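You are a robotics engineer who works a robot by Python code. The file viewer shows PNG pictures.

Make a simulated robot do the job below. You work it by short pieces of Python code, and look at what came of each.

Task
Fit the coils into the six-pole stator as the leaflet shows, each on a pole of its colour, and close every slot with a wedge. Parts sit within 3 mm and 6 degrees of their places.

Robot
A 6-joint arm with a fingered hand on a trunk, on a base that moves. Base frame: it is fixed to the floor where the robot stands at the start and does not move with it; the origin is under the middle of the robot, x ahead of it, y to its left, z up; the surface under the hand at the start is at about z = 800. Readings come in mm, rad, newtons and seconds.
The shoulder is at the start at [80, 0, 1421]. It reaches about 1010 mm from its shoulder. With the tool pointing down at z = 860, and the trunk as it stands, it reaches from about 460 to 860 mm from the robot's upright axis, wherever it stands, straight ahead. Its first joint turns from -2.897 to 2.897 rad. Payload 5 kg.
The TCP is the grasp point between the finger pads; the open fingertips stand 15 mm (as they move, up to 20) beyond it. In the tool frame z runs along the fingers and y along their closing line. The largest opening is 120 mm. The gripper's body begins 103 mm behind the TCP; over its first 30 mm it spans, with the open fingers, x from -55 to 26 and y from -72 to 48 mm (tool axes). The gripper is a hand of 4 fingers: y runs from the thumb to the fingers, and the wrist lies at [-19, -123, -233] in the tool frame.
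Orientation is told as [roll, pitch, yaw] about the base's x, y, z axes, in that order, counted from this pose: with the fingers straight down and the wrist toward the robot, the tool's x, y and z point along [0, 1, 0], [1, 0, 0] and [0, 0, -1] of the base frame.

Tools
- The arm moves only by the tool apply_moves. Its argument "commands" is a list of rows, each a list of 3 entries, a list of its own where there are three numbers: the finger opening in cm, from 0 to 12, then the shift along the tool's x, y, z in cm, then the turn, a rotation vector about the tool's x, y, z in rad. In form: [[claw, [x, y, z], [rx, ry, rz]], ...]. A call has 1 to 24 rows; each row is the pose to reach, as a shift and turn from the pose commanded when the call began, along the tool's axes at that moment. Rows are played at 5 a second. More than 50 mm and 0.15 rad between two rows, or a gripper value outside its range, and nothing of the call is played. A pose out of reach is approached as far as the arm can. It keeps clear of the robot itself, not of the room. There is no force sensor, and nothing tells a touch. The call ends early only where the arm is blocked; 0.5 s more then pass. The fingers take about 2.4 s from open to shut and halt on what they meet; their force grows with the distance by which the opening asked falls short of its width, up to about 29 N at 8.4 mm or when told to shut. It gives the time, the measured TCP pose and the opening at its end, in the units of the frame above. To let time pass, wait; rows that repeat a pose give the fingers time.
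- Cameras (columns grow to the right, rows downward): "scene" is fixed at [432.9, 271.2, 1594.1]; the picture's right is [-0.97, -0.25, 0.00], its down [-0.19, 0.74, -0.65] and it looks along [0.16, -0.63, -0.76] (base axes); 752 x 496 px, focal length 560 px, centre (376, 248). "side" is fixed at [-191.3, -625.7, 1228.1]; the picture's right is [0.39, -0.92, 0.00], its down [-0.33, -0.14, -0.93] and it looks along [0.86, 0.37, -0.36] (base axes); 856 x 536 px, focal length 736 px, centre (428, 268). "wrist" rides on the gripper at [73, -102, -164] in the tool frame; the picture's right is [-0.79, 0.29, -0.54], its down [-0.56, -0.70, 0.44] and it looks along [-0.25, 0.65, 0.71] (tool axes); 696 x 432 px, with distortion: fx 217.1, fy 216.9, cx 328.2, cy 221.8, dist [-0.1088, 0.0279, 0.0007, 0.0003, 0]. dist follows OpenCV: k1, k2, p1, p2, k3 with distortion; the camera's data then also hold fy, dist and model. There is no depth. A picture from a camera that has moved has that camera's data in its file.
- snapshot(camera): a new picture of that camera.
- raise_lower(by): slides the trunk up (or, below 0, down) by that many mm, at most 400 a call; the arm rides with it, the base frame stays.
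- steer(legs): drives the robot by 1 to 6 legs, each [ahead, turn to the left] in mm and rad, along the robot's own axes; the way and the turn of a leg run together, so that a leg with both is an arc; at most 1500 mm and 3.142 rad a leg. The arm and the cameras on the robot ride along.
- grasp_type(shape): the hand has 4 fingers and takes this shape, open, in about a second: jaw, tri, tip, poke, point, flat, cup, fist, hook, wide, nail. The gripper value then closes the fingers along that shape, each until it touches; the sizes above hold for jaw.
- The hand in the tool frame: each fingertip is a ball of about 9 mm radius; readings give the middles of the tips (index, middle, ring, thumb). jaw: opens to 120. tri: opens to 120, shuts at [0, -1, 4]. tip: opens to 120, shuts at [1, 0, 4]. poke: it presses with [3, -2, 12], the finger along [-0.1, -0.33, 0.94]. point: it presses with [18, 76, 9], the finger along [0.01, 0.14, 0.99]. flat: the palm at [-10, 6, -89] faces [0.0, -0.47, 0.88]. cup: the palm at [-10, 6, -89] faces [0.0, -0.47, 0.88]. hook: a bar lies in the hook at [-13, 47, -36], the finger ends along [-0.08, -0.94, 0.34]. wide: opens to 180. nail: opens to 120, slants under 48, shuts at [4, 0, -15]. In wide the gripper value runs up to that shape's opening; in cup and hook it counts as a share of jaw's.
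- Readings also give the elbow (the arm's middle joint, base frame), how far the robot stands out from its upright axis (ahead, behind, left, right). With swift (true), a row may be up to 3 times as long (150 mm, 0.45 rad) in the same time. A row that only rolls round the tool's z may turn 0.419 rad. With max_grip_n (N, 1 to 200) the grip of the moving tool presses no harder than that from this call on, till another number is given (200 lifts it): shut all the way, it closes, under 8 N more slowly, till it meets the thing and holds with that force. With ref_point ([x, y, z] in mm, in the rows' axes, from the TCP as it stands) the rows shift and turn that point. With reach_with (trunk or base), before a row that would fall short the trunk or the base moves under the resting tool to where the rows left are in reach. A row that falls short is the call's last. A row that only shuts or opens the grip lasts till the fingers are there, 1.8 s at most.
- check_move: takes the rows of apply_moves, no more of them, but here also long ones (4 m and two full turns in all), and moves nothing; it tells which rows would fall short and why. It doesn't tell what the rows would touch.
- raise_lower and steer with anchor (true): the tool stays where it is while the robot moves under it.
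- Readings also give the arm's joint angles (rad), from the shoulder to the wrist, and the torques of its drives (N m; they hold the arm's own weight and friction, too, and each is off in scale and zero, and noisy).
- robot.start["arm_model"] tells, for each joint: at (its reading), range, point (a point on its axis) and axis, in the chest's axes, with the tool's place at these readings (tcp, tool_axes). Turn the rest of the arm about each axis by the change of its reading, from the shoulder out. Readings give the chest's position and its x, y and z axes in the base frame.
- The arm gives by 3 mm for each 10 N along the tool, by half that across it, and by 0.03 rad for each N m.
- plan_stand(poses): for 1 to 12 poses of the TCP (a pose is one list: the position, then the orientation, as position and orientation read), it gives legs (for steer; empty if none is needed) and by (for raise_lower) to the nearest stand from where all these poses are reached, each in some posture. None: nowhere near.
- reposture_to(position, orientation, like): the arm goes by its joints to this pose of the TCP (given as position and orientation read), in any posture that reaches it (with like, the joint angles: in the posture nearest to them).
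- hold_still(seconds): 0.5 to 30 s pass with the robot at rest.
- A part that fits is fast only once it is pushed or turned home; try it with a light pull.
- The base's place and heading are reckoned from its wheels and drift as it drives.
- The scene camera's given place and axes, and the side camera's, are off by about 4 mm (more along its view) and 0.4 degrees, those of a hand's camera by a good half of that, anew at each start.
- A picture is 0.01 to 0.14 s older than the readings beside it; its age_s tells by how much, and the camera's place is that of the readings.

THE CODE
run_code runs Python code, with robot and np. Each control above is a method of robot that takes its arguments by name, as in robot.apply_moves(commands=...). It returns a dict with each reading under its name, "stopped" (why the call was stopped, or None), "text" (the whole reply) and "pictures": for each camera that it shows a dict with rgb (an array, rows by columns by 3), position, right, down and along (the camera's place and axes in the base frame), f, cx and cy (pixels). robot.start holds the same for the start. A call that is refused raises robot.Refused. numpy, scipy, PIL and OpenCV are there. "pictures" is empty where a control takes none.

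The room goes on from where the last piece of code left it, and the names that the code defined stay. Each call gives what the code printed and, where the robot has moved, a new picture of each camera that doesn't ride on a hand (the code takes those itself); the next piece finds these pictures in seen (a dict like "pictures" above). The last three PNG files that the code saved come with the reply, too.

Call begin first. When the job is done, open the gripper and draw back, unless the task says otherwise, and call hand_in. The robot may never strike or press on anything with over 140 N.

Request:
begin()

```text
The code runs in /workdir/runs/start0.
t: 0.0
position: [526.7, -483.6, 1136.2]
orientation: [0.002, 0.0, -0.001]
opening: 119.5
shape: jaw
fingertips: [[8.3, 67.6, 4.7], [-13.6, 68.9, 5.3], [-35.9, 68.8, 0.1], [-0.3, -68.9, 1.8]]
joint angles: [1.0, 0.808, 0.0, 1.503, 0.559, -1.874, -0.709]
joint torques: [0.95, 26.01, -0.24, 3.3, 0.95, 0.38, 0.52]
elbow: [252.8, -270.4, 1168.3]
trunk travel left (down, up): [-700.0, 140.0]
robot x, y, heading: [-2.5, -2.2, -0.001]
stands out: [618.0, 296.0, 338.0, 558.0]
chest position: [0.6, -0.6, 1421.8]
chest axes: [[1.0, 0.0, -0.0001], [0.0, 1.0, 0.0002], [0.0001, -0.0002, 1.0]]
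at 0 s; pictures: scene, side
```

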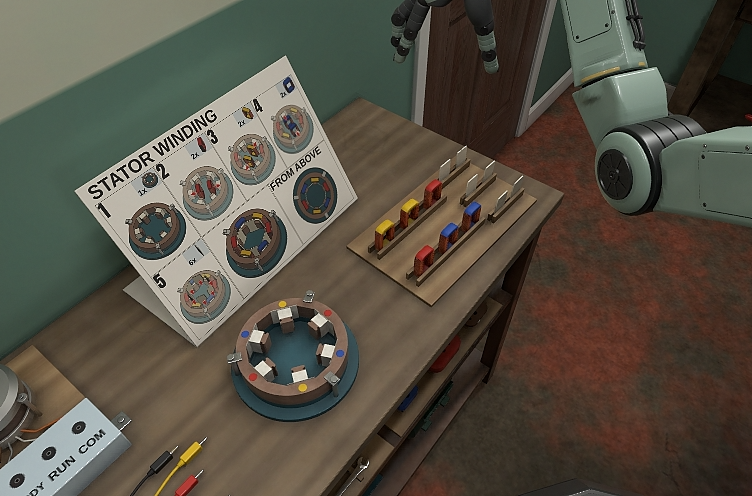

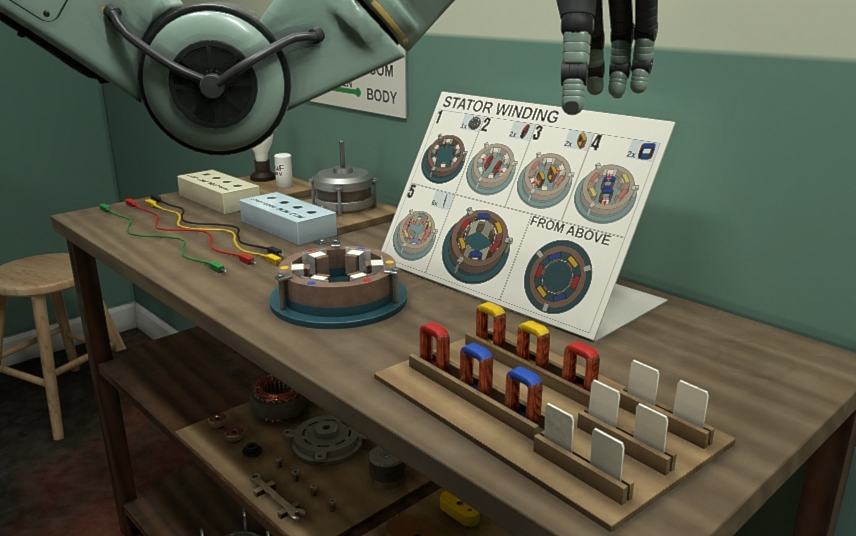

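```python
from PIL import Image
import cv2, json
print({k:v for k,v in robot.start.items() if k not in ('pictures','text')})
def save(a,name,crop=None,s=1):
    im=Image.fromarray(a)
    if crop: im=im.crop(crop)
    if s!=1: im=im.resize((int(im.width*s),int(im.height*s)),Image.LANCZOS)
    im.save(name)
P=robot.start['pictures']
for k in P: print(k,{a:b for a,b in P[k].items() if a!='rgb'})
save(P['scene']['rgb'],'a.png',(60,40,380,360),4)
save(P['side']['rgb'],'b.png',(370,80,690,350),4)
w=robot.snapshot(camera='wrist')
print(w.keys(), {a:b for a,b in w['pictures']['wrist'].items() if a!='rgb'})
save(w['pictures']['wrist']['rgb'],'c.png',None,2)
```

```text
{'stopped': None, 't': 0.0, 'position': [526.7, -483.6, 1136.2], 'orientation': [0.002, 0.0, -0.001], 'opening': 119.5, 'shape': 'jaw', 'fingertips': [[8.3, 67.6, 4.7], [-13.6, 68.9, 5.3], [-35.9, 68.8, 0.1], [-0.3, -68.9, 1.8]], 'joint angles': [1.0, 0.808, 0.0, 1.503, 0.559, -1.874, -0.709], 'joint torques': [0.95, 26.01, -0.24, 3.3, 0.95, 0.38, 0.52], 'elbow': [252.8, -270.4, 1168.3], 'trunk travel left (down, up)': [-700.0, 140.0], 'robot x, y, heading': [-2.5, -2.2, -0.001], 'stands out': [618.0, 296.0, 338.0, 558.0], 'chest position': [0.6, -0.6, 1421.8], 'chest axes': [[1.0, 0.0, -0.0001], [0.0, 1.0, 0.0002], [0.0001, -0.0002, 1.0]], 'arm_model': {'at': [1.00042, 0.80844, 0.0, 1.50343, 0.55938, -1.87466, -0.70843], 'range': [[-2.86234, 2.86234], [-1.15192, 2.16421], [0.0, 0.0], [0.03491, 2.56563], [-2.86234, 2.86234], [-2.00713, 2.00713], [-3.00197, 3.00197]], 'point': [[79.9, 0.3, 105.1], [79.9, 0.3, 0.1], [127.6, -74.1, -84.3], [253.3, -270.1, -253.0], [310.8, -359.6, -208.1], [402.8, -503.1, -52.1], [445.0, -503.1, -108.0]], 'axis': [[0.0001, -0.0002, -1.0], [-0.8417, -0.54, 0.0], [0.0, 0.0, 0.0], [-0.8417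, -0.54, 0.0], [0.3983, -0.6208, 0.6753], [-0.5199, -0.7593, -0.3914], [0.6019, -0.0005, -0.7986]], 'slides': [False, False, False, False, False, False, False], 'tcp': [525.8, -483.8, -285.1], 'tool_axes': [[0.0004, 1.0, -0.0003], [1.0, -0.0004, 0.0001], [0.0001, -0.0003, -1.0]]}}
scene {'position': array([ 432.9,  271.2, 1594.1]), 'right': array([-0.9686, -0.2485,  0.    ]), 'down': array([-0.1892,  0.7375, -0.6483]), 'along': array([ 0.1611, -0.628 , -0.7614]), 'f': 559.5, 'cx': 376.0, 'cy': 248.0, 'age_s': 0.092}
wrist {'position': array([ 424.9, -411.5, 1300.1]), 'right': array([ 0.2883, -0.7895,  0.5419]), 'down': array([-0.7006, -0.5597, -0.4425]), 'along': array([ 0.6527, -0.2521, -0.7145]), 'f': 217.1, 'cx': 328.2, 'cy': 221.8, 'fy': 216.9, 'dist': array([-0.1088,  0.0279,  0.0007,  0.0003,  0.    ]), 'model': 'radial', 'age_s': 0.049}
side {'position': array([-191.3, -625.7, 1228.1]), 'right': array([ 0.3914, -0.9202,  0.    ]), 'down': array([-0.3268, -0.139 , -0.9348]), 'along': array([ 0.8602,  0.3659, -0.3551]), 'f': 736.3, 'cx': 428.0, 'cy': 268.0, 'age_s': 0.095}
dict_keys(['stopped', 'text', 'taken', 'pictures']) {'position': array([ 424.9, -411.5, 1300.1]), 'right': array([ 0.2883, -0.7895,  0.5419]), 'down': array([-0.7006, -0.5597, -0.4425]), 'along': array([ 0.6527, -0.2521, -0.7145]), 'f': 217.1, 'cx': 328.2, 'cy': 221.8, 'fy': 216.9, 'dist': array([-0.1088,  0.0279,  0.0007,  0.0003,  0.    ]), 'model': 'radial', 'age_s': 0.049}
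at 0 s; pictures: a.png, b.png, c.png
```

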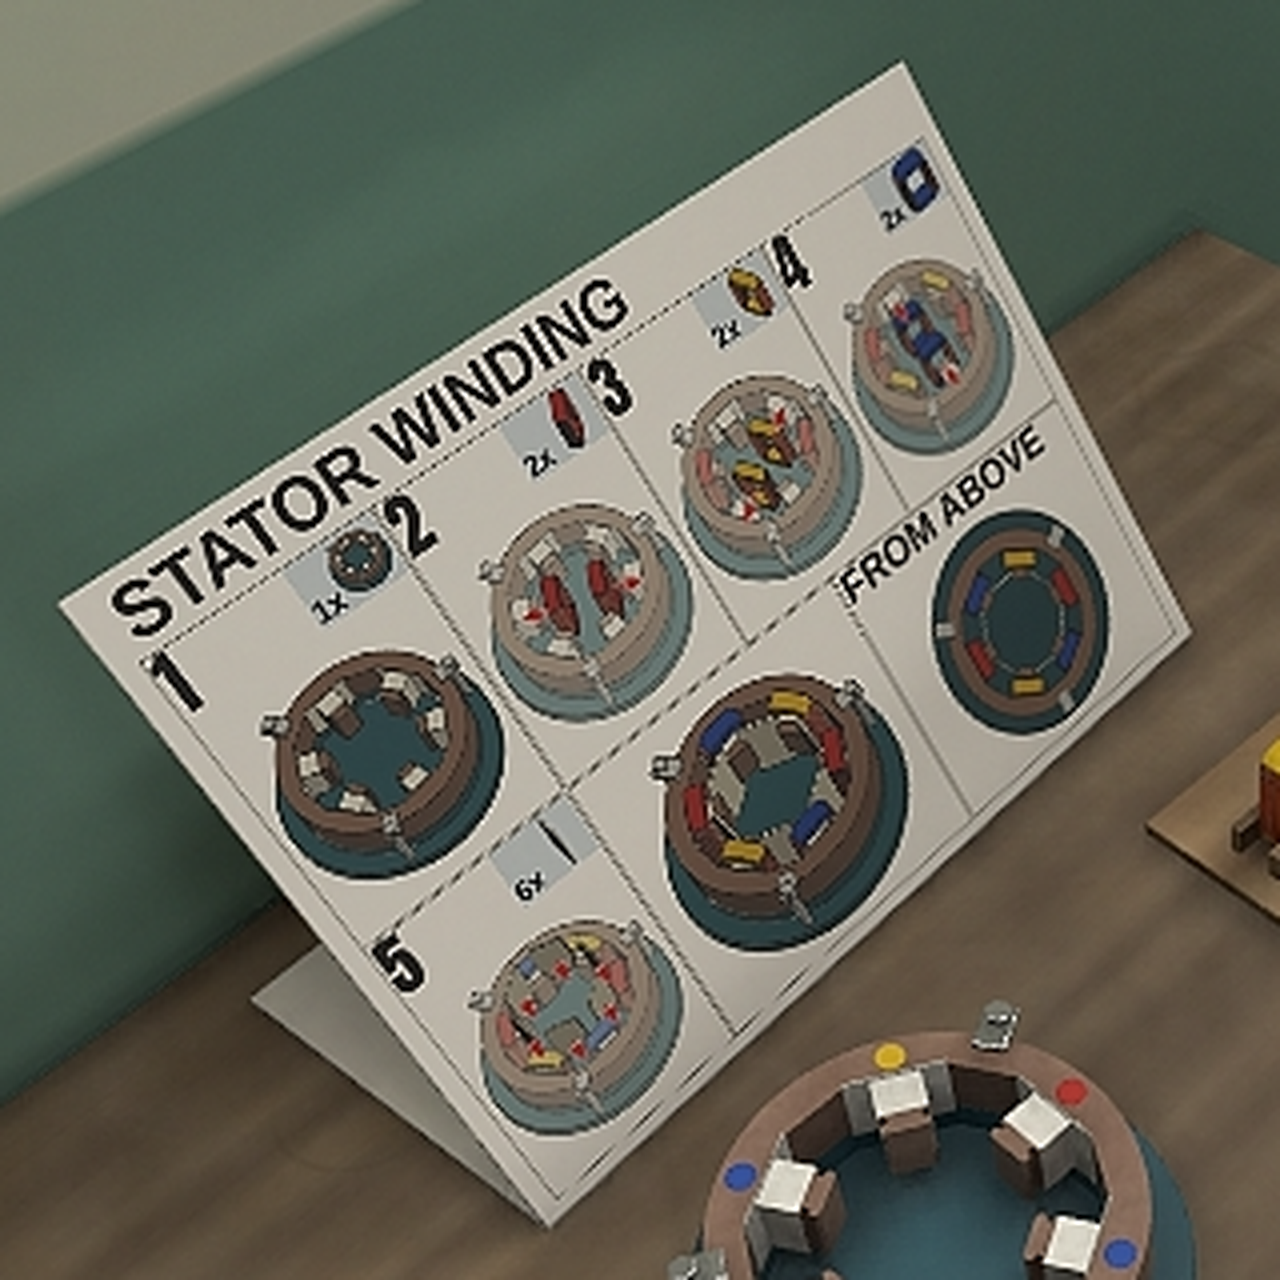

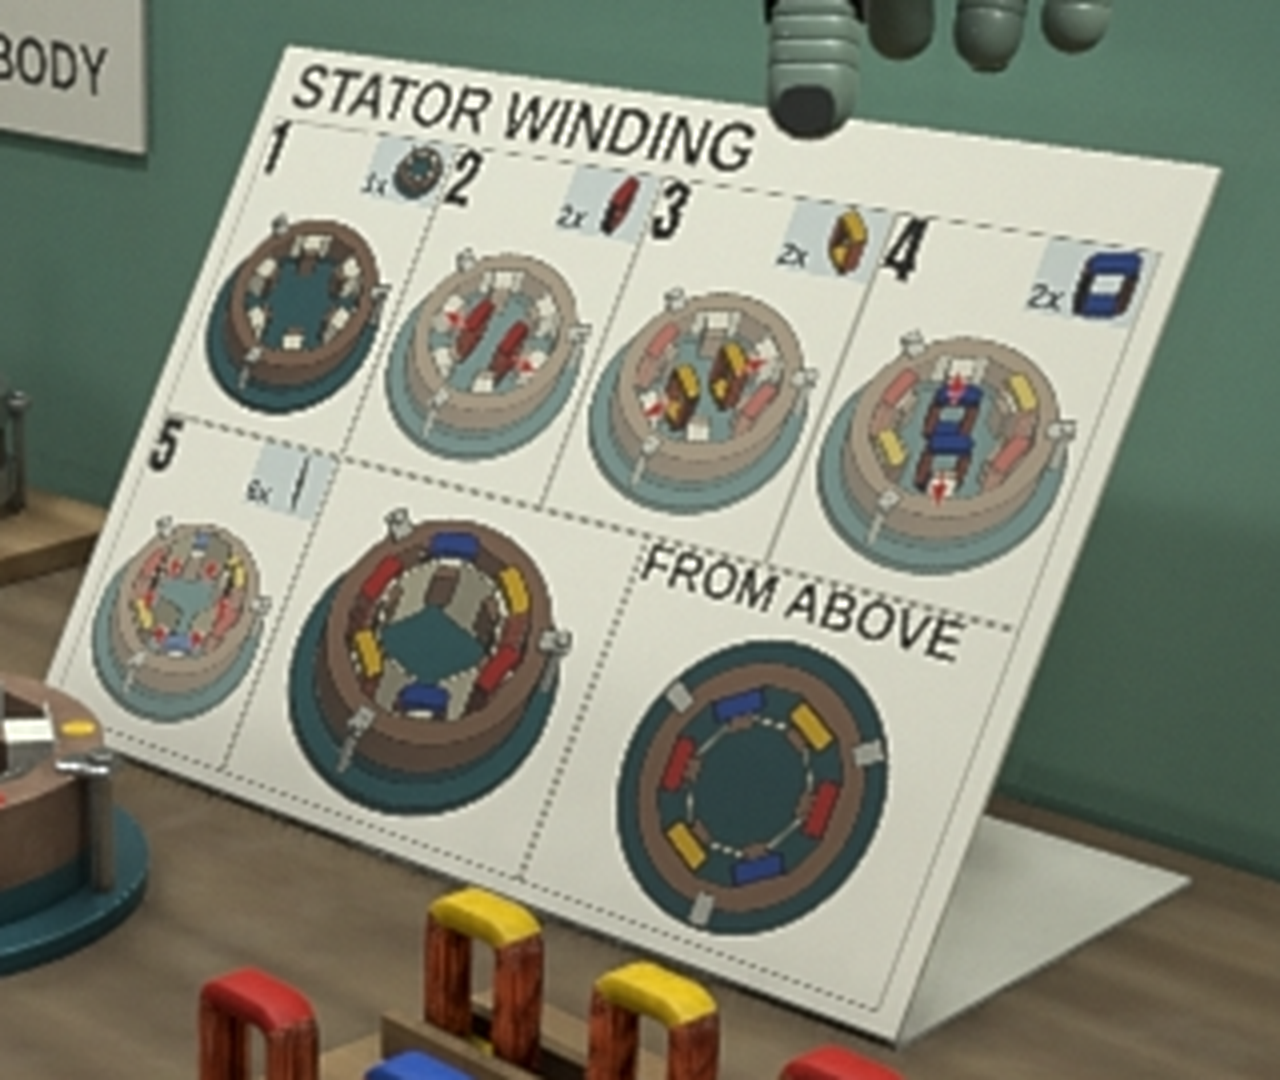

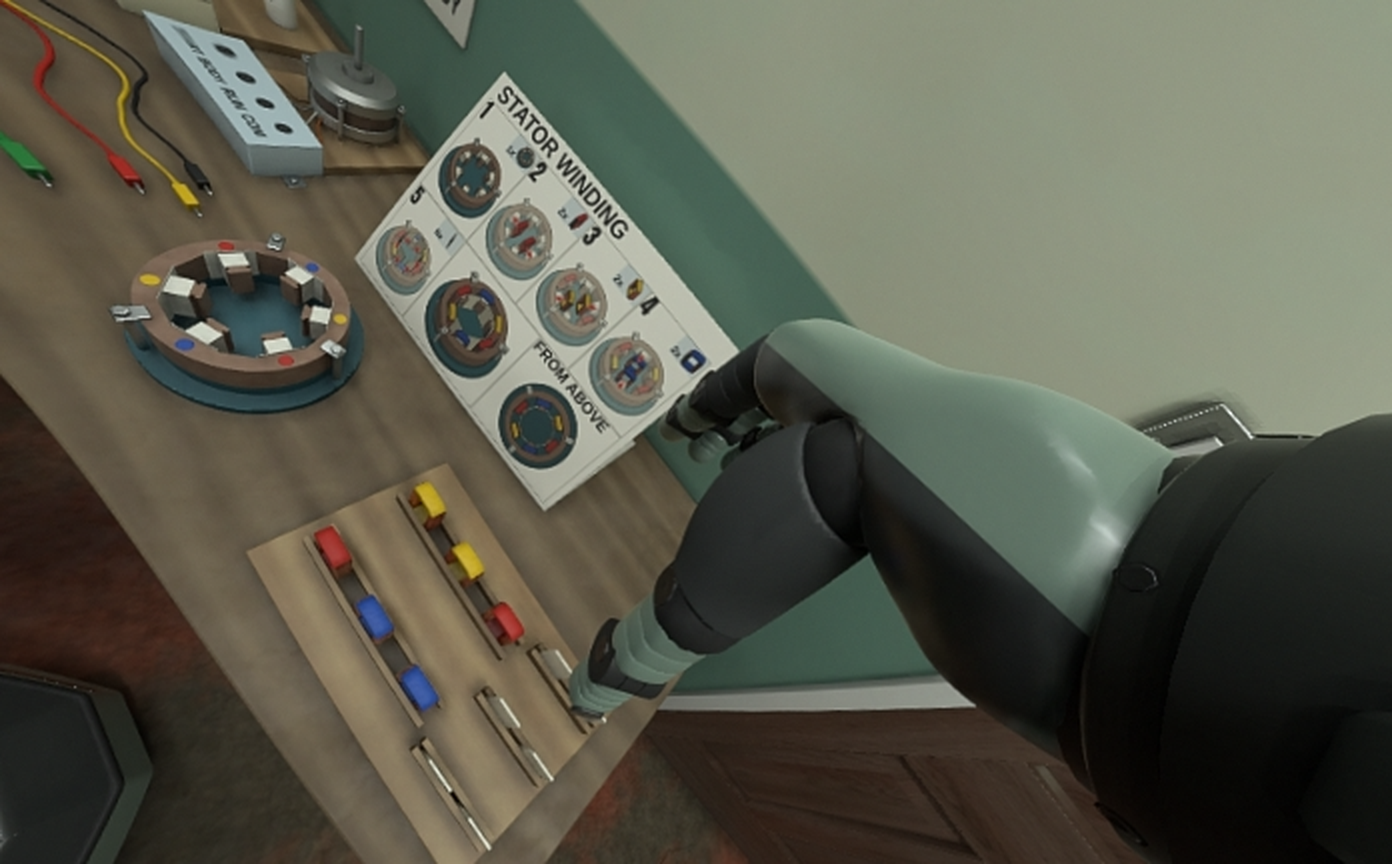

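```python
save(P['scene']['rgb'],'a.png',(215,275,375,435),8)
save(P['side']['rgb'],'b.png',(260,225,420,335),8)
save(P['side']['rgb'],'c.png',(365,290,745,536),4)
```

```text
at 0 s; pictures: a.png, b.png, c.png
```

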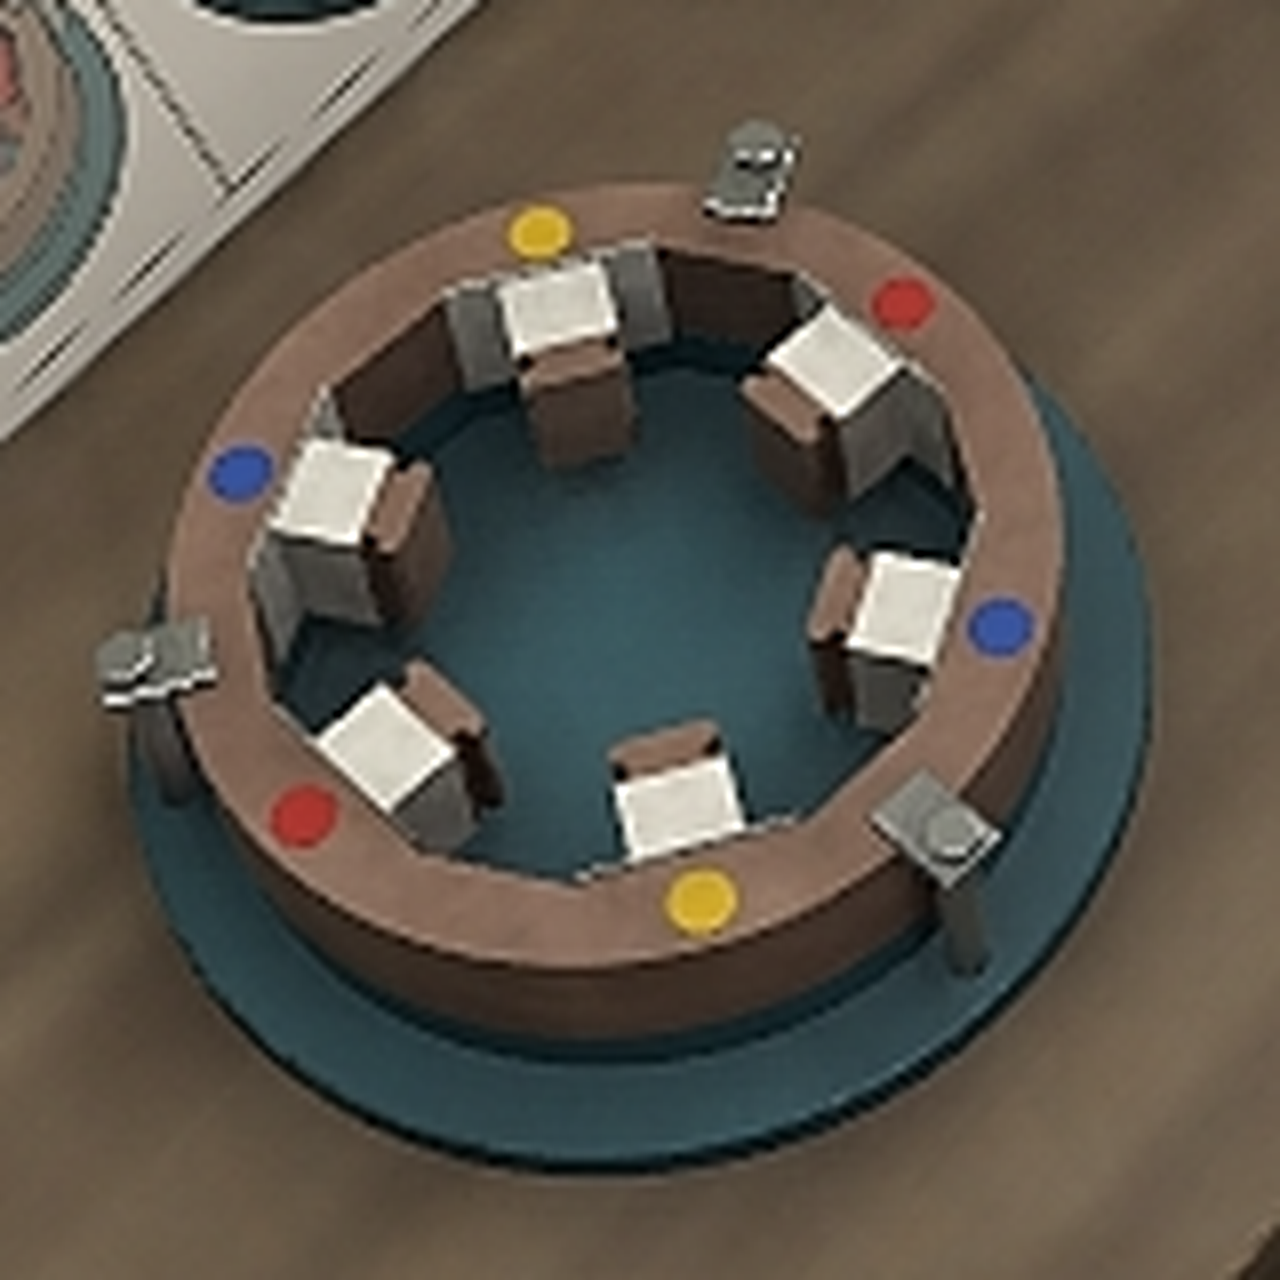

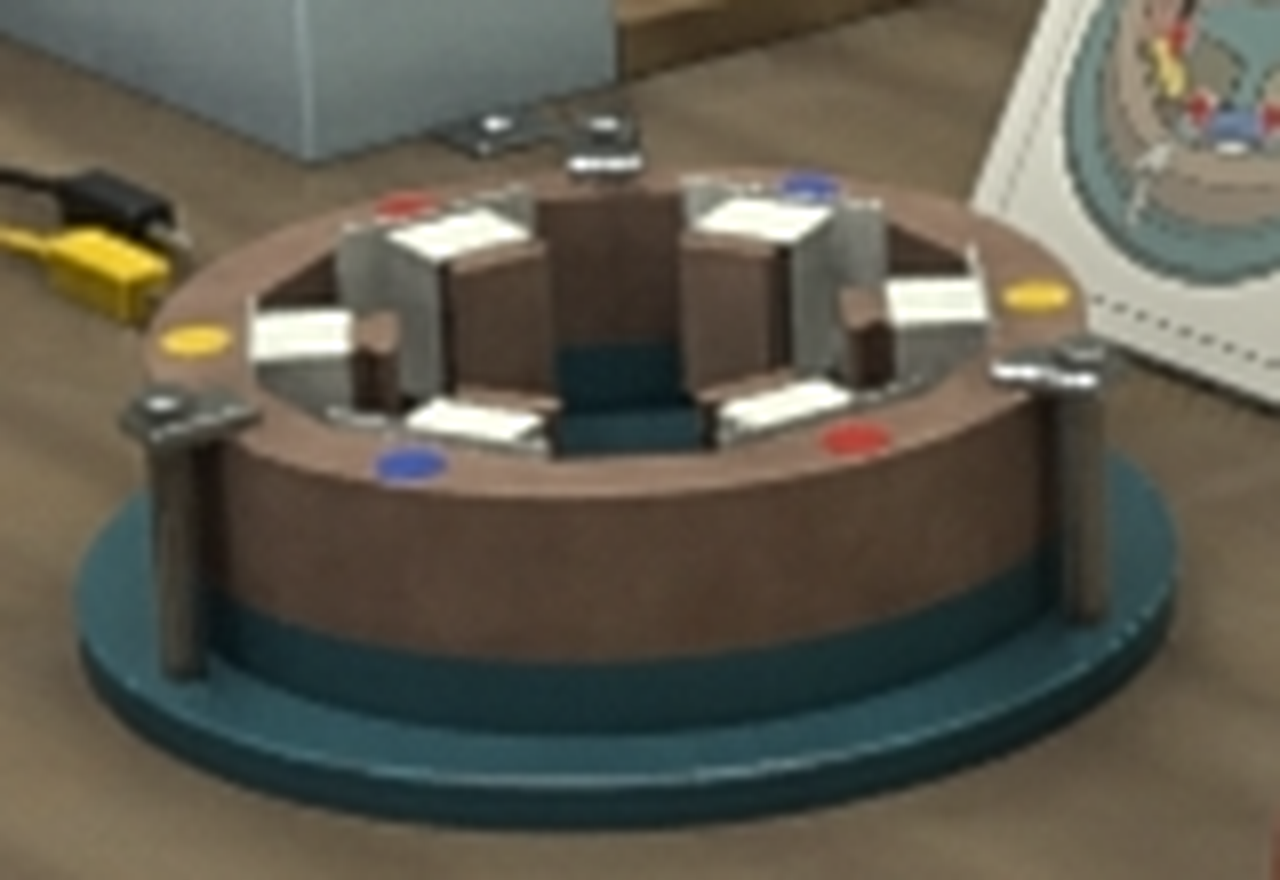

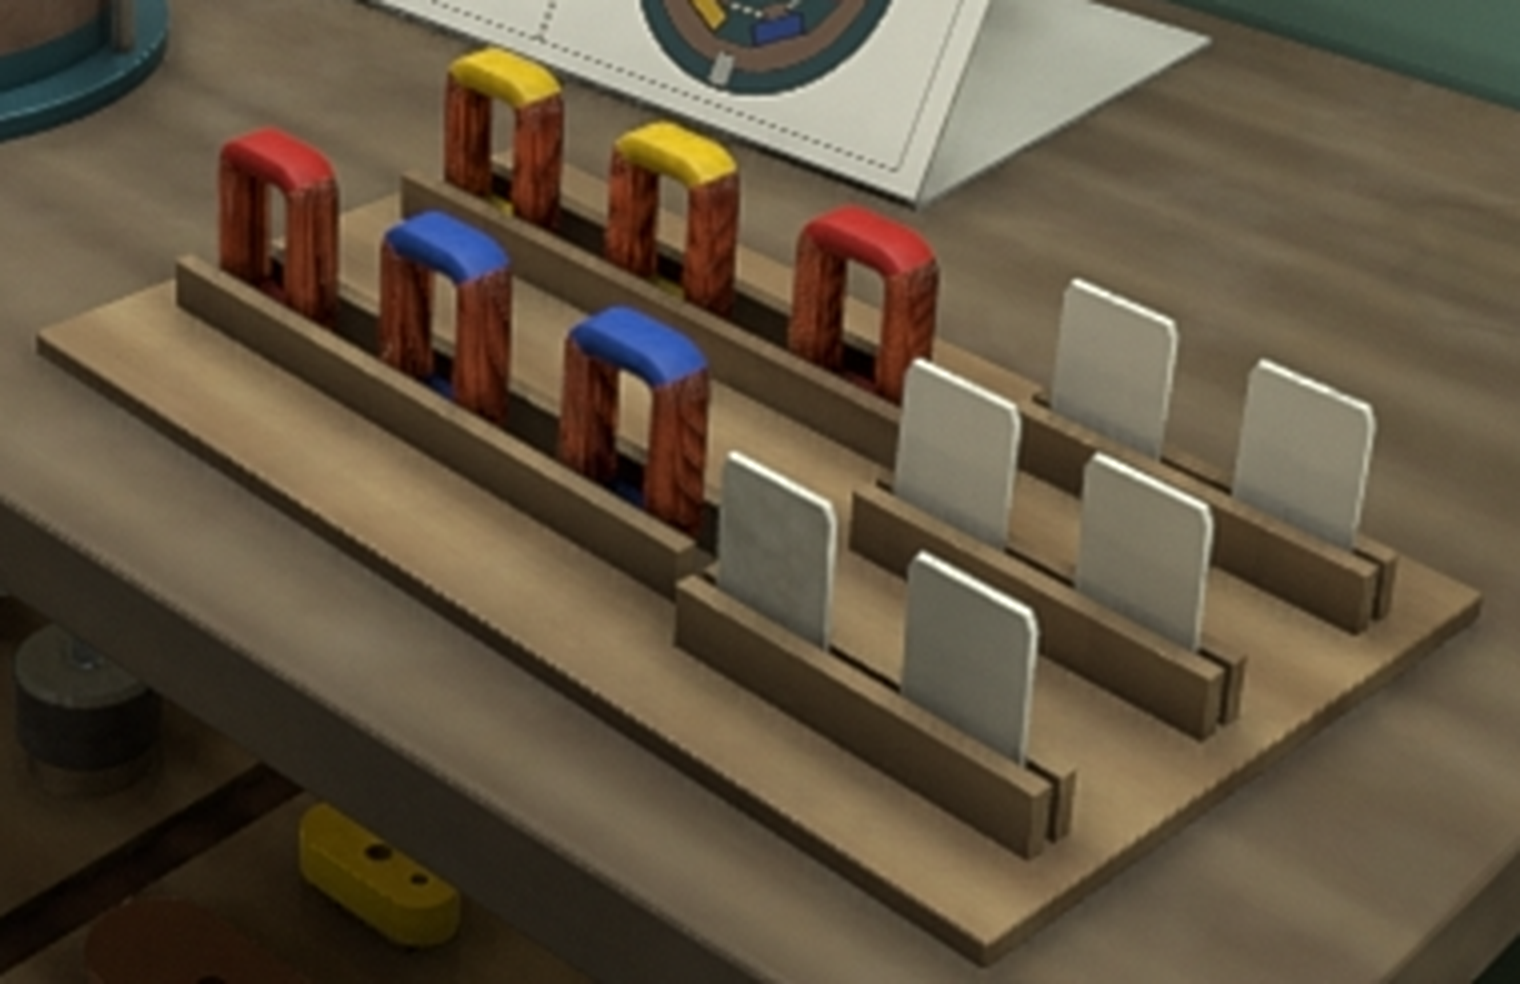

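```python
from scipy.spatial.transform import Rotation as Rot
from scipy.optimize import least_squares
np.set_printoptions(precision=2,suppress=True,linewidth=160)
def camR(c): 
    M=np.array([c['right'],c['down'],c['along']],float); U,_,V=np.linalg.svd(M); return U@V
def ray(c,u,v):
    if 'dist' in c:
        K=np.array([[c['f'],0,c['cx']],[0,c['fy'],c['cy']],[0,0,1]])
        x,y=cv2.undistortPointsIter(np.array([[[u,v]]],float),K,np.array(c['dist']),None,None,(3,100,1e-9))[0,0]
    else: x,y=(u-c['cx'])/c['f'],(v-c['cy'])/c['f']
    d=camR(c).T@np.array([x,y,1.]); return np.array(c['position'],float),d/np.linalg.norm(d)
def proj(c,p):
    p=np.atleast_2d(np.array(p,float)); q=(p-c['position'])@camR(c).T
    x,y=q[:,0]/q[:,2],q[:,1]/q[:,2]
    if 'dist' in c:
        k1,k2,p1,p2,k3=c['dist']; r2=x*x+y*y; g=1+k1*r2+k2*r2*r2+k3*r2**3
        x,y=x*g+2*p1*x*y+p2*(r2+2*x*x), y*g+p1*(r2+2*y*y)+2*p2*x*y
    return np.stack([c['f']*x+c['cx'],c.get('fy',c['f'])*y+c['cy']],1)
def tri(obs):
    A=np.zeros((3,3));b=np.zeros(3);rs=[]
    for c,u,v in obs:
        o,d=ray(c,u,v);M=np.eye(3)-np.outer(d,d);A+=M;b+=M@o;rs.append((o,M))
    p=np.linalg.solve(A,b);return p,[round(np.linalg.norm(M@(p-o)),1) for o,M in rs]
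def onz(c,u,v,z):
    o,d=ray(c,u,v);return o+d*(z-o[2])/d[2]
S,D,W0=P['scene'],P['side'],w['pictures']['wrist']
sc={'Y1':(540,232),'R1':(903,303),'B1':(1000,628),'Y2':(700,902),'R2':(303,815),'B2':(240,473)}
sd={'Y1':(1036,296),'R1':(856,440),'B1':(410,464),'Y2':(194,340),'R2':(405,205),'B2':(810,185)}
wr={'Y1':(340,319),'R1':(285,360),'B1':(184,345),'Y2':(149,280),'R2':(226,246),'B2':(311,268)}
for k in sc:
    a=(S,215+sc[k][0]/8-.5,275+sc[k][1]/8-.5); b=(D,260+sd[k][0]/8-.5,225+sd[k][1]/8-.5); c=(W0,wr[k][0]/2-.5,wr[k][1]/2-.5)
    print(k,tri([a,b]),tri([a,b,c]))
save(S['rgb'],'a.png',(340,130,550,310),6)
```

```text
Y1 (array([ 703.68, -184.37,  860.03]), [np.float64(0.6), np.float64(0.6)]) (array([ 703.81, -181.55,  862.77]), [np.float64(1.7), np.float64(4.0), np.float64(4.7)])
R1 (array([ 628.99, -186.62,  859.65]), [np.float64(0.4), np.float64(0.4)]) (array([ 629.67, -183.43,  862.48]), [np.float64(2.0), np.float64(4.2), np.float64(5.1)])
B1 (array([ 589.95, -122.61,  859.41]), [np.float64(0.0), np.float64(0.0)]) (array([ 590.56, -120.12,  861.93]), [np.float64(1.6), np.float64(3.5), np.float64(4.2)])
Y2 (array([625.64, -56.43, 859.42]), [np.float64(0.1), np.float64(0.1)]) (array([625.79, -54.33, 862.12]), [np.float64(1.2), np.float64(3.4), np.float64(3.9)])
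R2 (array([700.16, -54.2 , 860.36]), [np.float64(0.2), np.float64(0.2)]) (array([700.08, -52.23, 863.11]), [np.float64(1.2), np.float64(3.4), np.float64(4.0)])
B2 (array([ 739.94, -118.51,  860.08]), [np.float64(0.2), np.float64(0.2)]) (array([ 738.86, -115.99,  862.98]), [np.float64(0.8), np.float64(4.0), np.float64(4.3)])
at 0 s; pictures: a.png
```

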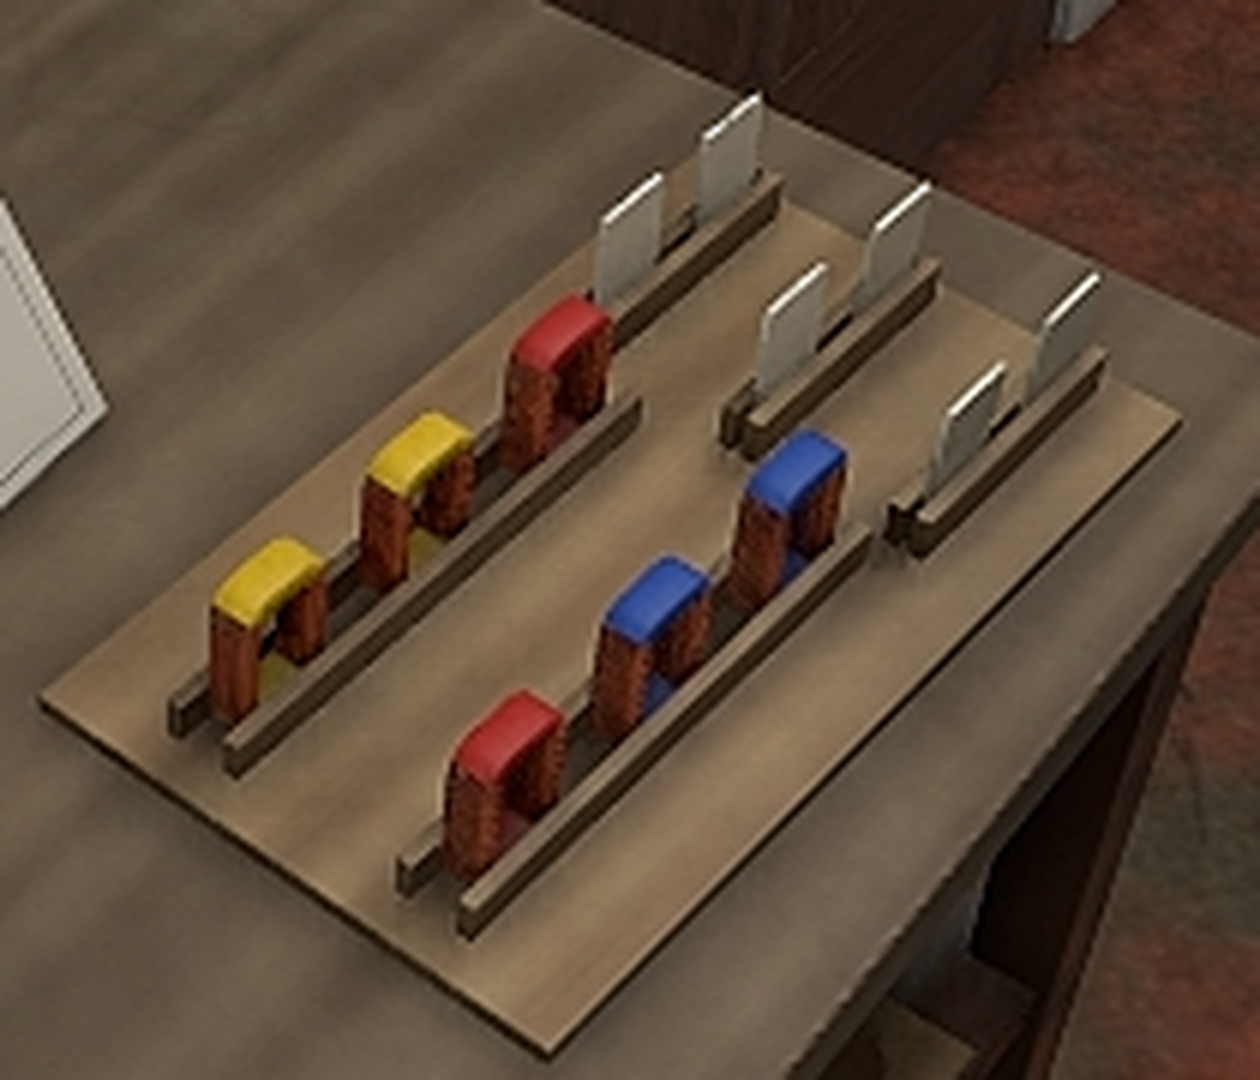

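```python
def s1(u,v): return (S,340+u/6-.5,130+v/6-.5)
def d1(u,v): return (D,365+u/4-.5,290+v/4-.5)
pts={'cY_a':((268,578),(505,72)),'cY_b':((420,450),(676,148)),'cR_b':((560,330),(868,233)),'cR_a':((510,733),(277,153)),'cB_a':((657,595),(447,240)),'cB_b':((797,468),(638,338)),
'w1L':((603,217),(1076,282)),'w1R':((660,175),(1170,320)),'w2L':((703,138),(1263,362)),'w2R':((757,96),(1368,402)),
'w3L':((768,310),(918,361)),'w3R':((824,266),(1012,402)),'w4L':((873,228),(1098,455)),'w4R':((927,186),(1206,507)),
'w5L':((950,410),(733,454)),'w5R':((1002,366),(828,505)),'w6L':((1047,318),(921,553)),'w6R':((1096,276),(1030,610)),
'board1':((548,1045),(40,337)),'board2':((1180,415),(986,946)),'board3':((785,200),(1481,594)),'rail':((468,908),(180,262))}
for k,(a,b) in pts.items(): print(k,tri([s1(*a),d1(*b)]))
def s2(u,v): return (S,215+u/8-.5,275+v/8-.5)
def d2(u,v): return (D,260+u/8-.5,225+v/8-.5)
C=np.array([664.8,-120.5,0])
for nm,l in {'Y1cap':[(497,290),(602,262),(620,328),(515,355)],'Y1shoe':[(520,372),(532,390),(612,370),(625,352)],'B1cap':[(875,552),(960,568),(932,663),(846,645)],'Y2shoe':[(610,750),(700,720),(720,737)],'ringin':[(660,245),(795,272),(448,295),(330,392)],'ringout':[(620,182),(1063,550),(580,968),(168,570)]}.items():
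    for q in l:
        p=onz(*s2(*q),860)-C; print(nm,p[:2],round(np.hypot(*p[:2]),1),round(np.degrees(np.arctan2(p[1],p[0])),1))
```

```text
cY_a (array([ 584.45, -378.34,  869.92]), [np.float64(0.8), np.float64(0.8)])
cY_b (array([ 552.22, -440.2 ,  870.43]), [np.float64(1.0), np.float64(1.0)])
cR_b (array([ 520.66, -501.75,  870.92]), [np.float64(1.4), np.float64(1.4)])
cR_a (array([ 504.24, -337.45,  870.41]), [np.float64(0.7), np.float64(0.7)])
cB_a (array([ 472.83, -399.53,  870.4 ]), [np.float64(0.8), np.float64(0.8)])
cB_b (array([ 440.63, -461.07,  870.71]), [np.float64(0.8), np.float64(0.8)])
w1L (array([ 516.74, -557.12,  870.29]), [np.float64(2.2), np.float64(2.2)])
w1R (array([ 502.53, -581.83,  871.18]), [np.float64(1.6), np.float64(1.6)])
w2L (array([ 491.97, -605.31,  869.89]), [np.float64(1.6), np.float64(1.6)])
w2R (array([ 477.97, -630.  ,  871.44]), [np.float64(1.2), np.float64(1.2)])
w3L (array([ 458.85, -527.48,  870.19]), [np.float64(1.7), np.float64(1.7)])
w3R (array([ 444.85, -551.97,  871.27]), [np.float64(1.0), np.float64(1.0)])
w4L (array([ 431.71, -574.44,  870.  ]), [np.float64(1.8), np.float64(1.8)])
w4R (array([ 417.44, -599.73,  870.19]), [np.float64(1.3), np.float64(1.3)])
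w5L (array([ 398.28, -496.72,  870.35]), [np.float64(1.7), np.float64(1.7)])
w5R (array([ 385.11, -521.43,  869.92]), [np.float64(1.1), np.float64(1.1)])
w6L (array([ 373.43, -544.92,  870.83]), [np.float64(1.7), np.float64(1.7)])
w6R (array([ 360.45, -569.92,  870.36]), [np.float64(1.0), np.float64(1.0)])
board1 (array([ 476.88, -275.46,  812.55]), [np.float64(1.3), np.float64(1.3)])
board2 (array([ 321.93, -572.95,  814.2 ]), [np.float64(1.7), np.float64(1.7)])
board3 (array([ 468.08, -654.59,  821.57]), [np.float64(9.9), np.float64(9.9)])
rail (array([ 507.25, -305.81,  828.18]), [np.float64(0.8), np.float64(0.8)])
Y1cap [ 42.63 -49.35] 65.2 -49.2
Y1cap [ 24.92 -60.74] 65.7 -67.7
Y1cap [ 16.15 -46.95] 49.7 -71.0
Y1cap [ 33.79 -35.97] 49.4 -46.8
Y1shoe [ 31.45 -32.54] 45.3 -46.0
Y1shoe [ 27.74 -29.25] 40.3 -46.5
Y1shoe [ 14.33 -37.4 ] 40.1 -69.0
Y1shoe [ 13.3  -41.94] 44.0 -72.4
B1cap [-47.5  -11.48] 48.9 -166.4
B1cap [-64.   -12.16] 65.1 -169.2
B1cap [-64.91   8.32] 65.4 172.7
B1cap [-48.36   8.69] 49.1 169.8
Y2shoe [-13.45  39.94] 42.1 108.6
Y2shoe [-27.31  30.09] 40.6 132.2
Y2shoe [-31.99  32.46] 45.6 134.6
ringin [ 15.19 -67.43] 69.1 -77.3
ringin [-12.77 -67.96] 69.1 -100.6
ringin [ 51.53 -45.85] 69.0 -41.7
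ringin [ 65.38 -19.12] 68.1 -16.3
ringout [ 28.1  -79.86] 84.7 -70.6
ringout [-81.63 -20.68] 84.2 -165.8
ringout [-23.    81.44] 84.6 105.8
ringout [79.72 25.15] 83.6 17.5
at 0 s; pictures: none, as the robot has not moved
```

```python
import time
R0=np.array([[0,1,0],[1,0,0],[0,0,-1.]]).T
def Rof(o): return Rot.from_euler('xyz',o).as_matrix()@R0
def Ryaw(deg,tilt=0,tilty=0): # tilt about tool x, tilty about tool y
    return Rot.from_euler('z',deg,degrees=True).as_matrix()@R0@Rot.from_euler('xy',[tilt,tilty],degrees=True).as_matrix()
def ori(R): return Rot.from_matrix(R@R0.T).as_euler('xyz')
class St: pass
st=St(); st.r=robot.start; st.p=np.array(st.r['position']); st.R=Rof(st.r['orientation']); st.g=12.0
def rel(p,R,g): return [float(g),(st.R.T@(np.array(p)-st.p)/10).tolist(),Rot.from_matrix(st.R.T@R).as_rotvec().tolist()]
def chk(p,R,g=None):
    return robot.check_move(commands=[rel(p,R,st.g if g is None else g)])
for yaw in (-120,-90,-60,-30,0,30,60,90,120):
    r=chk([665,-120,880],Ryaw(yaw)); print(yaw,r['text'][:400])
for p in ([584,-378,870],[365,-557,870],[485,-617,870]):
    for yaw in (-27.5,62.5,-117.5):
        print(p,yaw,chk(p,Ryaw(yaw))['text'][:300])
```

```text
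-120 every row is in reach
fingertips at the last pose, as now bent (base frame): [[637.0, -184.0, 875.0], [617.0, -174.0, 874.0], [598.0, -163.0, 879.0], [698.0, -61.0, 877.0]]
-90 every row is in reach
fingertips at the last pose, as now bent (base frame): [[672.0, -189.0, 875.0], [650.0, -190.0, 874.0], [628.0, -190.0, 879.0], [664.0, -52.0, 877.0]]
-60 every row is in reach
fingertips at the last pose, as now bent (base frame): [[705.0, -176.0, 875.0], [686.0, -188.0, 874.0], [667.0, -199.0, 879.0], [629.0, -61.0, 877.0]]
-30 every row is in reach
fingertips at the last pose, as now bent (base frame): [[727.0, -148.0, 875.0], [717.0, -167.0, 874.0], [706.0, -187.0, 879.0], [604.0, -86.0, 877.0]]
0 every row is in reach
fingertips at the last pose, as now bent (base frame): [[732.0, -113.0, 875.0], [733.0, -135.0, 874.0], [733.0, -157.0, 879.0], [595.0, -121.0, 877.0]]
30 every row is in reach
fingertips at the last pose, as now bent (base frame): [[719.0, -80.0, 875.0], [731.0, -98.0, 874.0], [742.0, -118.0, 879.0], [604.0, -155.0, 877.0]]
60 every row is in reach
fingertips at the last pose, as now bent (base frame): [[691.0, -58.0, 875.0], [711.0, -68.0, 874.0], [730.0, -79.0, 879.0], [629.0, -181.0, 877.0]]
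90 every row is in reach
fingertips at the last pose, as now bent (base frame): [[656.0, -53.0, 875.0], [678.0, -52.0, 874.0], [700.0, -52.0, 879.0], [664.0, -190.0, 877.0]]
120 would fall short: row 1 (row 1: the arm is stretched; short by 20.0 mm and 0.087 rad; the last pose is in reach with the trunk moved by -50.0 mm; with reach_with the robot looks for a place from which the rows are in reach)
fingertips at the last pose, as now bent (base frame): [[623.0, -66.0, 875.0], [642.0, -54.0, 874.0], [661.0, -43.0, 878.0], [698.0, -181.0, 877.0]]
[584, -378, 870] -27.5 every row is in reach
fingertips at the last pose, as now bent (base frame): [[647.0, -403.0, 865.0], [638.0, -423.0, 864.0], [628.0, -443.0, 869.0], [522.0, -347.0, 867.0]]
[584, -378, 870] 62.5 every row is in reach
fingertips at the last pose, as now bent (base frame): [[607.0, -315.0, 865.0], [627.0, -324.0, 864.0], [647.0, -334.0, 869.0], [551.0, -440.0, 867.0]]
[584, -378, 870] -117.5 every row is in reach
fingertips at the last pose, as now bent (base frame): [[559.0, -443.0, 865.0], [539.0, -434.0, 864.0], [519.0, -424.0, 869.0], [615.0, -318.0, 867.0]]
[365, -557, 870] -27.5 every row is in reach
fingertips at the last pose, as now bent (base frame): [[428.0, -582.0, 866.0], [419.0, -602.0, 865.0], [409.0, -622.0, 870.0], [303.0, -526.0, 867.0]]
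[365, -557, 870] 62.5 would fall short: row 1 (row 1: the arm is stretched; short by 58.0 mm and 0.192 rad; the last pose is in reach with the trunk moved by -100.0 mm; with reach_with the robot looks for a place from which the rows are in reach)
fingertips at the last pose, as now bent (base frame): [[389.0, -494.0, 865
[365, -557, 870] -117.5 every row is in reach
fingertips at the last pose, as now bent (base frame): [[340.0, -622.0, 866.0], [320.0, -613.0, 865.0], [300.0, -603.0, 870.0], [396.0, -497.0, 867.0]]
[485, -617, 870] -27.5 every row is in reach
fingertips at the last pose, as now bent (base frame): [[548.0, -642.0, 866.0], [539.0, -662.0, 865.0], [529.0, -682.0, 870.0], [423.0, -586.0, 868.0]]
[485, -617, 870] 62.5 would fall short: row 1 (row 1: the arm is stretched; short by 137.0 mm and 0.489 rad; no clear posture reaches the last pose from here; with reach_with the robot looks for a place from which the rows are in reach)
fingertips at the last pose, as now bent (base frame): [[508.0, -554.0, 866.0], [528.
[485, -617, 870] -117.5 every row is in reach
fingertips at the last pose, as now bent (base frame): [[460.0, -682.0, 866.0], [440.0, -673.0, 865.0], [420.0, -663.0, 870.0], [516.0, -557.0, 868.0]]
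at 0 s; pictures: scene, side
```

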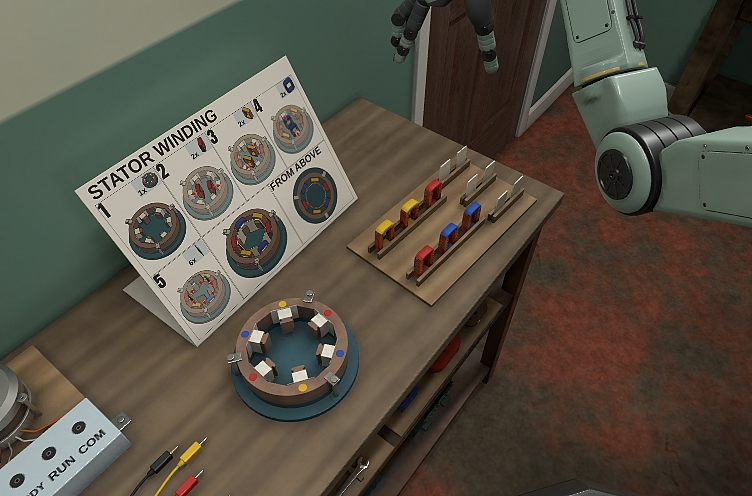

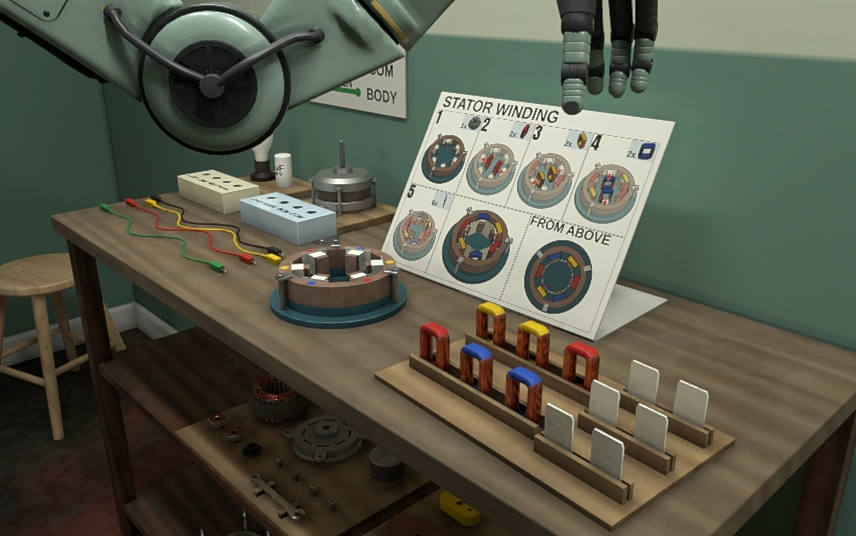

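```python
for nm,a,b in [('TL',(75,190),(442,92)),('TR',(286,56),(675,122)),('BR',(357,198),(595,341))]:
    print(nm,tri([(S,*a),(D,*b)]))
print('BL',onz(S,197,346,808))
LOG=[]
def upd(r):
    st.r=r; st.m=np.array(r['position']); st.mR=Rof(r['orientation'])
upd(robot.start)
def show(tag=''):
    r=st.r; print(tag,'t',r['t'],'pos',st.m,'err',st.m-st.p,'rerr(deg)',np.degrees(Rot.from_matrix(st.mR@st.R.T).as_rotvec()),'open',r['opening'],'stop',r['stopped'])
def play(poses,**kw):
    # poses: list of (p,R,g) absolute
    for i in range(0,len(poses),24):
        ch=poses[i:i+24]
        r=robot.apply_moves(commands=[rel(*q) for q in ch],**kw); upd(r)
        st.p,st.R,st.g=np.array(ch[-1][0],float),ch[-1][1],ch[-1][2]
        if r['stopped']:
            print('STOPPED',r['text']); st.p,st.R=st.m.copy(),st.mR.copy(); raise RuntimeError('stopped')
    return r
def path(p0,Ra,p1,Rb,g,step=30,rstep=0.1):
    rv=Rot.from_matrix(Ra.T@Rb).as_rotvec(); p0=np.array(p0,float);p1=np.array(p1,float)
    n=int(max(1,np.ceil(np.linalg.norm(p1-p0)/step),np.ceil(np.linalg.norm(rv)/rstep)))
    return [(p0+(p1-p0)*k/n,Ra@Rot.from_rotvec(rv*k/n).as_matrix(),g) for k in range(1,n+1)]
def go(p=None,R=None,g=None,step=30,rstep=0.1,hold=1,**kw):
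    p=st.p if p is None else p; R=st.R if R is None else R; g=st.g if g is None else g
    ps=path(st.p,st.R,p,R,g,step,rstep); ps+= [ps[-1]]*hold
    return play(ps,**kw)
def snap(c): 
    d=robot.snapshot(camera=c)['pictures'][c]; return d
def crop_at(c,p,half,s,name=None,halfv=None):
    u,v=proj(c,p)[0]; hv=halfv or half; box=(int(u-half),int(v-hv),int(u-half)+2*half,int(v-hv)+2*hv)
    im=Image.fromarray(c['rgb']).crop(box).resize((2*half*s,2*hv*s),Image.LANCZOS)
    if name: im.save(name)
    return im
def tile(ims,name,cols=None):
    cols=cols or len(ims); rows=-(-len(ims)//cols); w_=max(i.width for i in ims);h_=max(i.height for i in ims)
    o=Image.new('RGB',(w_*cols,h_*rows))
    for k,i in enumerate(ims): o.paste(i,((k%cols)*w_,(k//cols)*h_))
    o.save(name)
for p,y in (([250,-520,1100],-60),([150,-560,1120],-70),([150,-560,1120],-90),([200,-520,1080],-67),([200,-520,1080],-110)):
    print(p,y,chk(p,Ryaw(y))['text'][:250])
```

```text
TL (array([ 963.74, -160.24, 1068.04]), [np.float64(0.9), np.float64(0.9)])
TR (array([ 804.09, -546.33, 1069.06]), [np.float64(1.0), np.float64(1.0)])
BR (array([ 667.47, -492.02,  809.49]), [np.float64(1.0), np.float64(1.0)])
BL [ 826.3  -105.52  808.  ]
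[250, -520, 1100] -60 every row is in reach
fingertips at the last pose, as now bent (base frame): [[290.0, -575.0, 1096.0], [272.0, -587.0, 1095.0], [253.0, -598.0, 1100.0], [215.0, -461.0, 1097.0]]
[150, -560, 1120] -70 every row is in reach
fingertips at the last pose, as now bent (base frame): [[180.0, -622.0, 1116.0], [160.0, -630.0, 1115.0], [139.0, -638.0, 1120.0], [126.0, -496.0, 1117.0]]
[150, -560, 1120] -90 every row is in reach
fingertips at the last pose, as now bent (base frame): [[157.0, -629.0, 1116.0], [135.0, -630.0, 1115.0], [113.0, -630.0, 1120.0], [149.0, -492.0, 1117.0]]
[200, -520, 1080] -67 every row is in reach
fingertips at the last pose, as now bent (base frame): [[233.0, -580.0, 1076.0], [213.0, -590.0, 1075.0], [193.0, -598.0, 1080.0], [172.0, -457.0, 1077.0]]
[200, -520, 1080] -110 every row is in reach
fingertips at the last pose, as now bent (base frame): [[183.0, -587.0, 1076.0], [162.0, -581.0, 1075.0], [142.0, -573.0, 1080.0], [223.0, -456.0, 1077.0]]
at 0 s; pictures: scene, side
```

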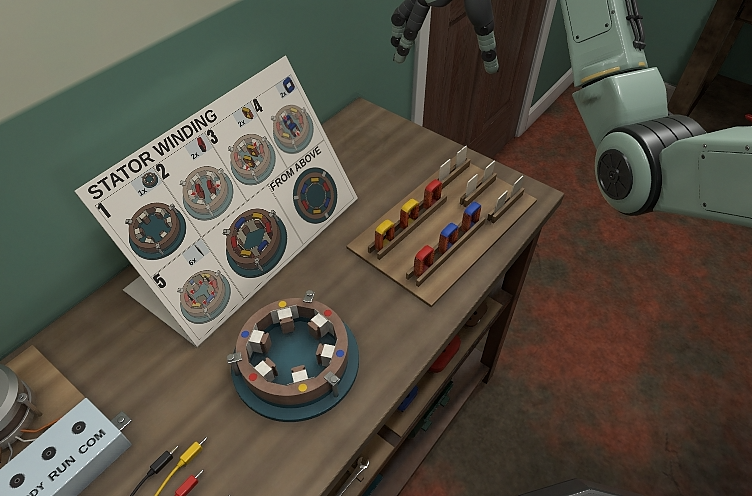

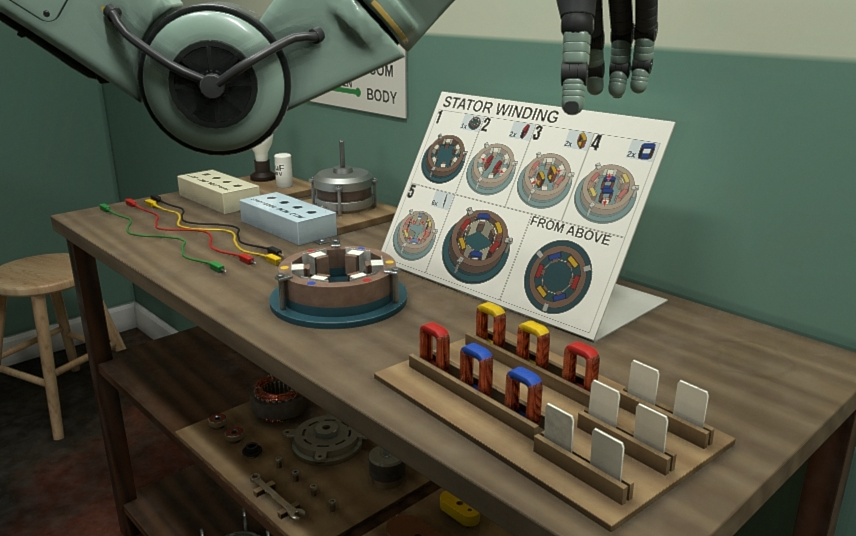

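```python
go([200,-520,1130],Ryaw(-75)); show(); print(st.r['elbow'],st.r['chest position'],st.r['joint angles'])
ims=[]
for sh in ('jaw','tri','tip','nail'):
    r=robot.grasp_type(shape=sh); upd(r); 
    for g in (3.0,1.4,0.0):
        go(g=g,hold=2); print(sh,g,st.r['opening'],st.r['fingertips'])
        if g<2: ims.append(crop_at(snap('side'),st.m+[0,0,25],90,2))
tile(ims,'a.png',4); show()
```

```text
t 3.6 pos [ 198.7 -520.2 1127.9] err [-1.3 -0.2 -2.1] rerr(deg) [-0.85 -0.17 -0.06] open 119.7 stop None
[114.5, -214.1, 1075.8] [0.5, -0.5, 1421.8] [1.403, 0.468, 0.0, 2.196, 0.061, -2.005, -0.049]
jaw 3.0 28.3 [[8.1, 24.4, 5.0], [-13.7, 23.9, 4.6], [-34.6, 24.0, -0.1], [0.1, -25.0, 3.4]]
jaw 1.4 13.7 [[7.6, 16.3, 5.4], [-13.7, 16.1, 5.7], [-35.0, 17.0, -0.6], [-0.2, -16.3, 3.4]]
jaw 0.0 0.2 [[9.1, 7.4, 5.0], [-13.8, 2.8, 4.3], [-35.2, 6.4, 0.4], [-0.6, -1.4, 1.0]]
tri 3.0 27.8 [[10.4, 24.0, 4.5], [-11.8, 23.4, 4.7], [-33.1, -9.3, -64.3], [-0.1, -25.2, 4.1]]
tri 1.4 14.1 [[10.5, 15.6, 4.9], [-12.2, 15.6, 4.6], [-32.8, -8.2, -66.3], [0.1, -17.0, 3.0]]
tri 0.0 0.2 [[3.6, 4.9, 3.2], [-9.9, 2.9, 3.3], [-32.6, -7.8, -71.4], [-1.7, -5.9, 2.8]]
tip 3.0 29.8 [[1.8, 23.8, 5.0], [-12.0, -3.9, -56.2], [-32.3, -8.2, -64.6], [0.5, -26.4, 4.0]]
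tip 1.4 16.4 [[1.8, 15.6, 4.9], [-12.0, -3.9, -56.2], [-32.3, -8.2, -64.6], [0.0, -16.8, 3.4]]
tip 0.0 0.0 [[2.7, 6.9, 5.2], [-12.1, -4.2, -63.6], [-33.1, -7.7, -72.9], [-1.0, -6.3, 2.3]]
nail 3.0 30.8 [[3.5, 24.1, -14.7], [-10.4, -4.0, -55.3], [-32.7, -8.3, -64.5], [2.9, -25.1, -17.0]]
nail 1.4 14.5 [[4.9, 15.1, -14.7], [-11.1, -3.9, -55.9], [-32.7, -8.3, -64.5], [3.9, -16.4, -17.2]]
nail 0.0 0.0 [[6.2, 4.3, -14.8], [-11.2, -3.7, -64.3], [-33.1, -7.8, -73.2], [1.9, -7.6, -17.1]]
 t 31.3 pos [ 198.7 -520.2 1127.8] err [-1.3 -0.2 -2.2] rerr(deg) [-0.8  -0.1  -0.06] open 0.0 stop None
at 31 s; pictures: scene, side, a.png
```

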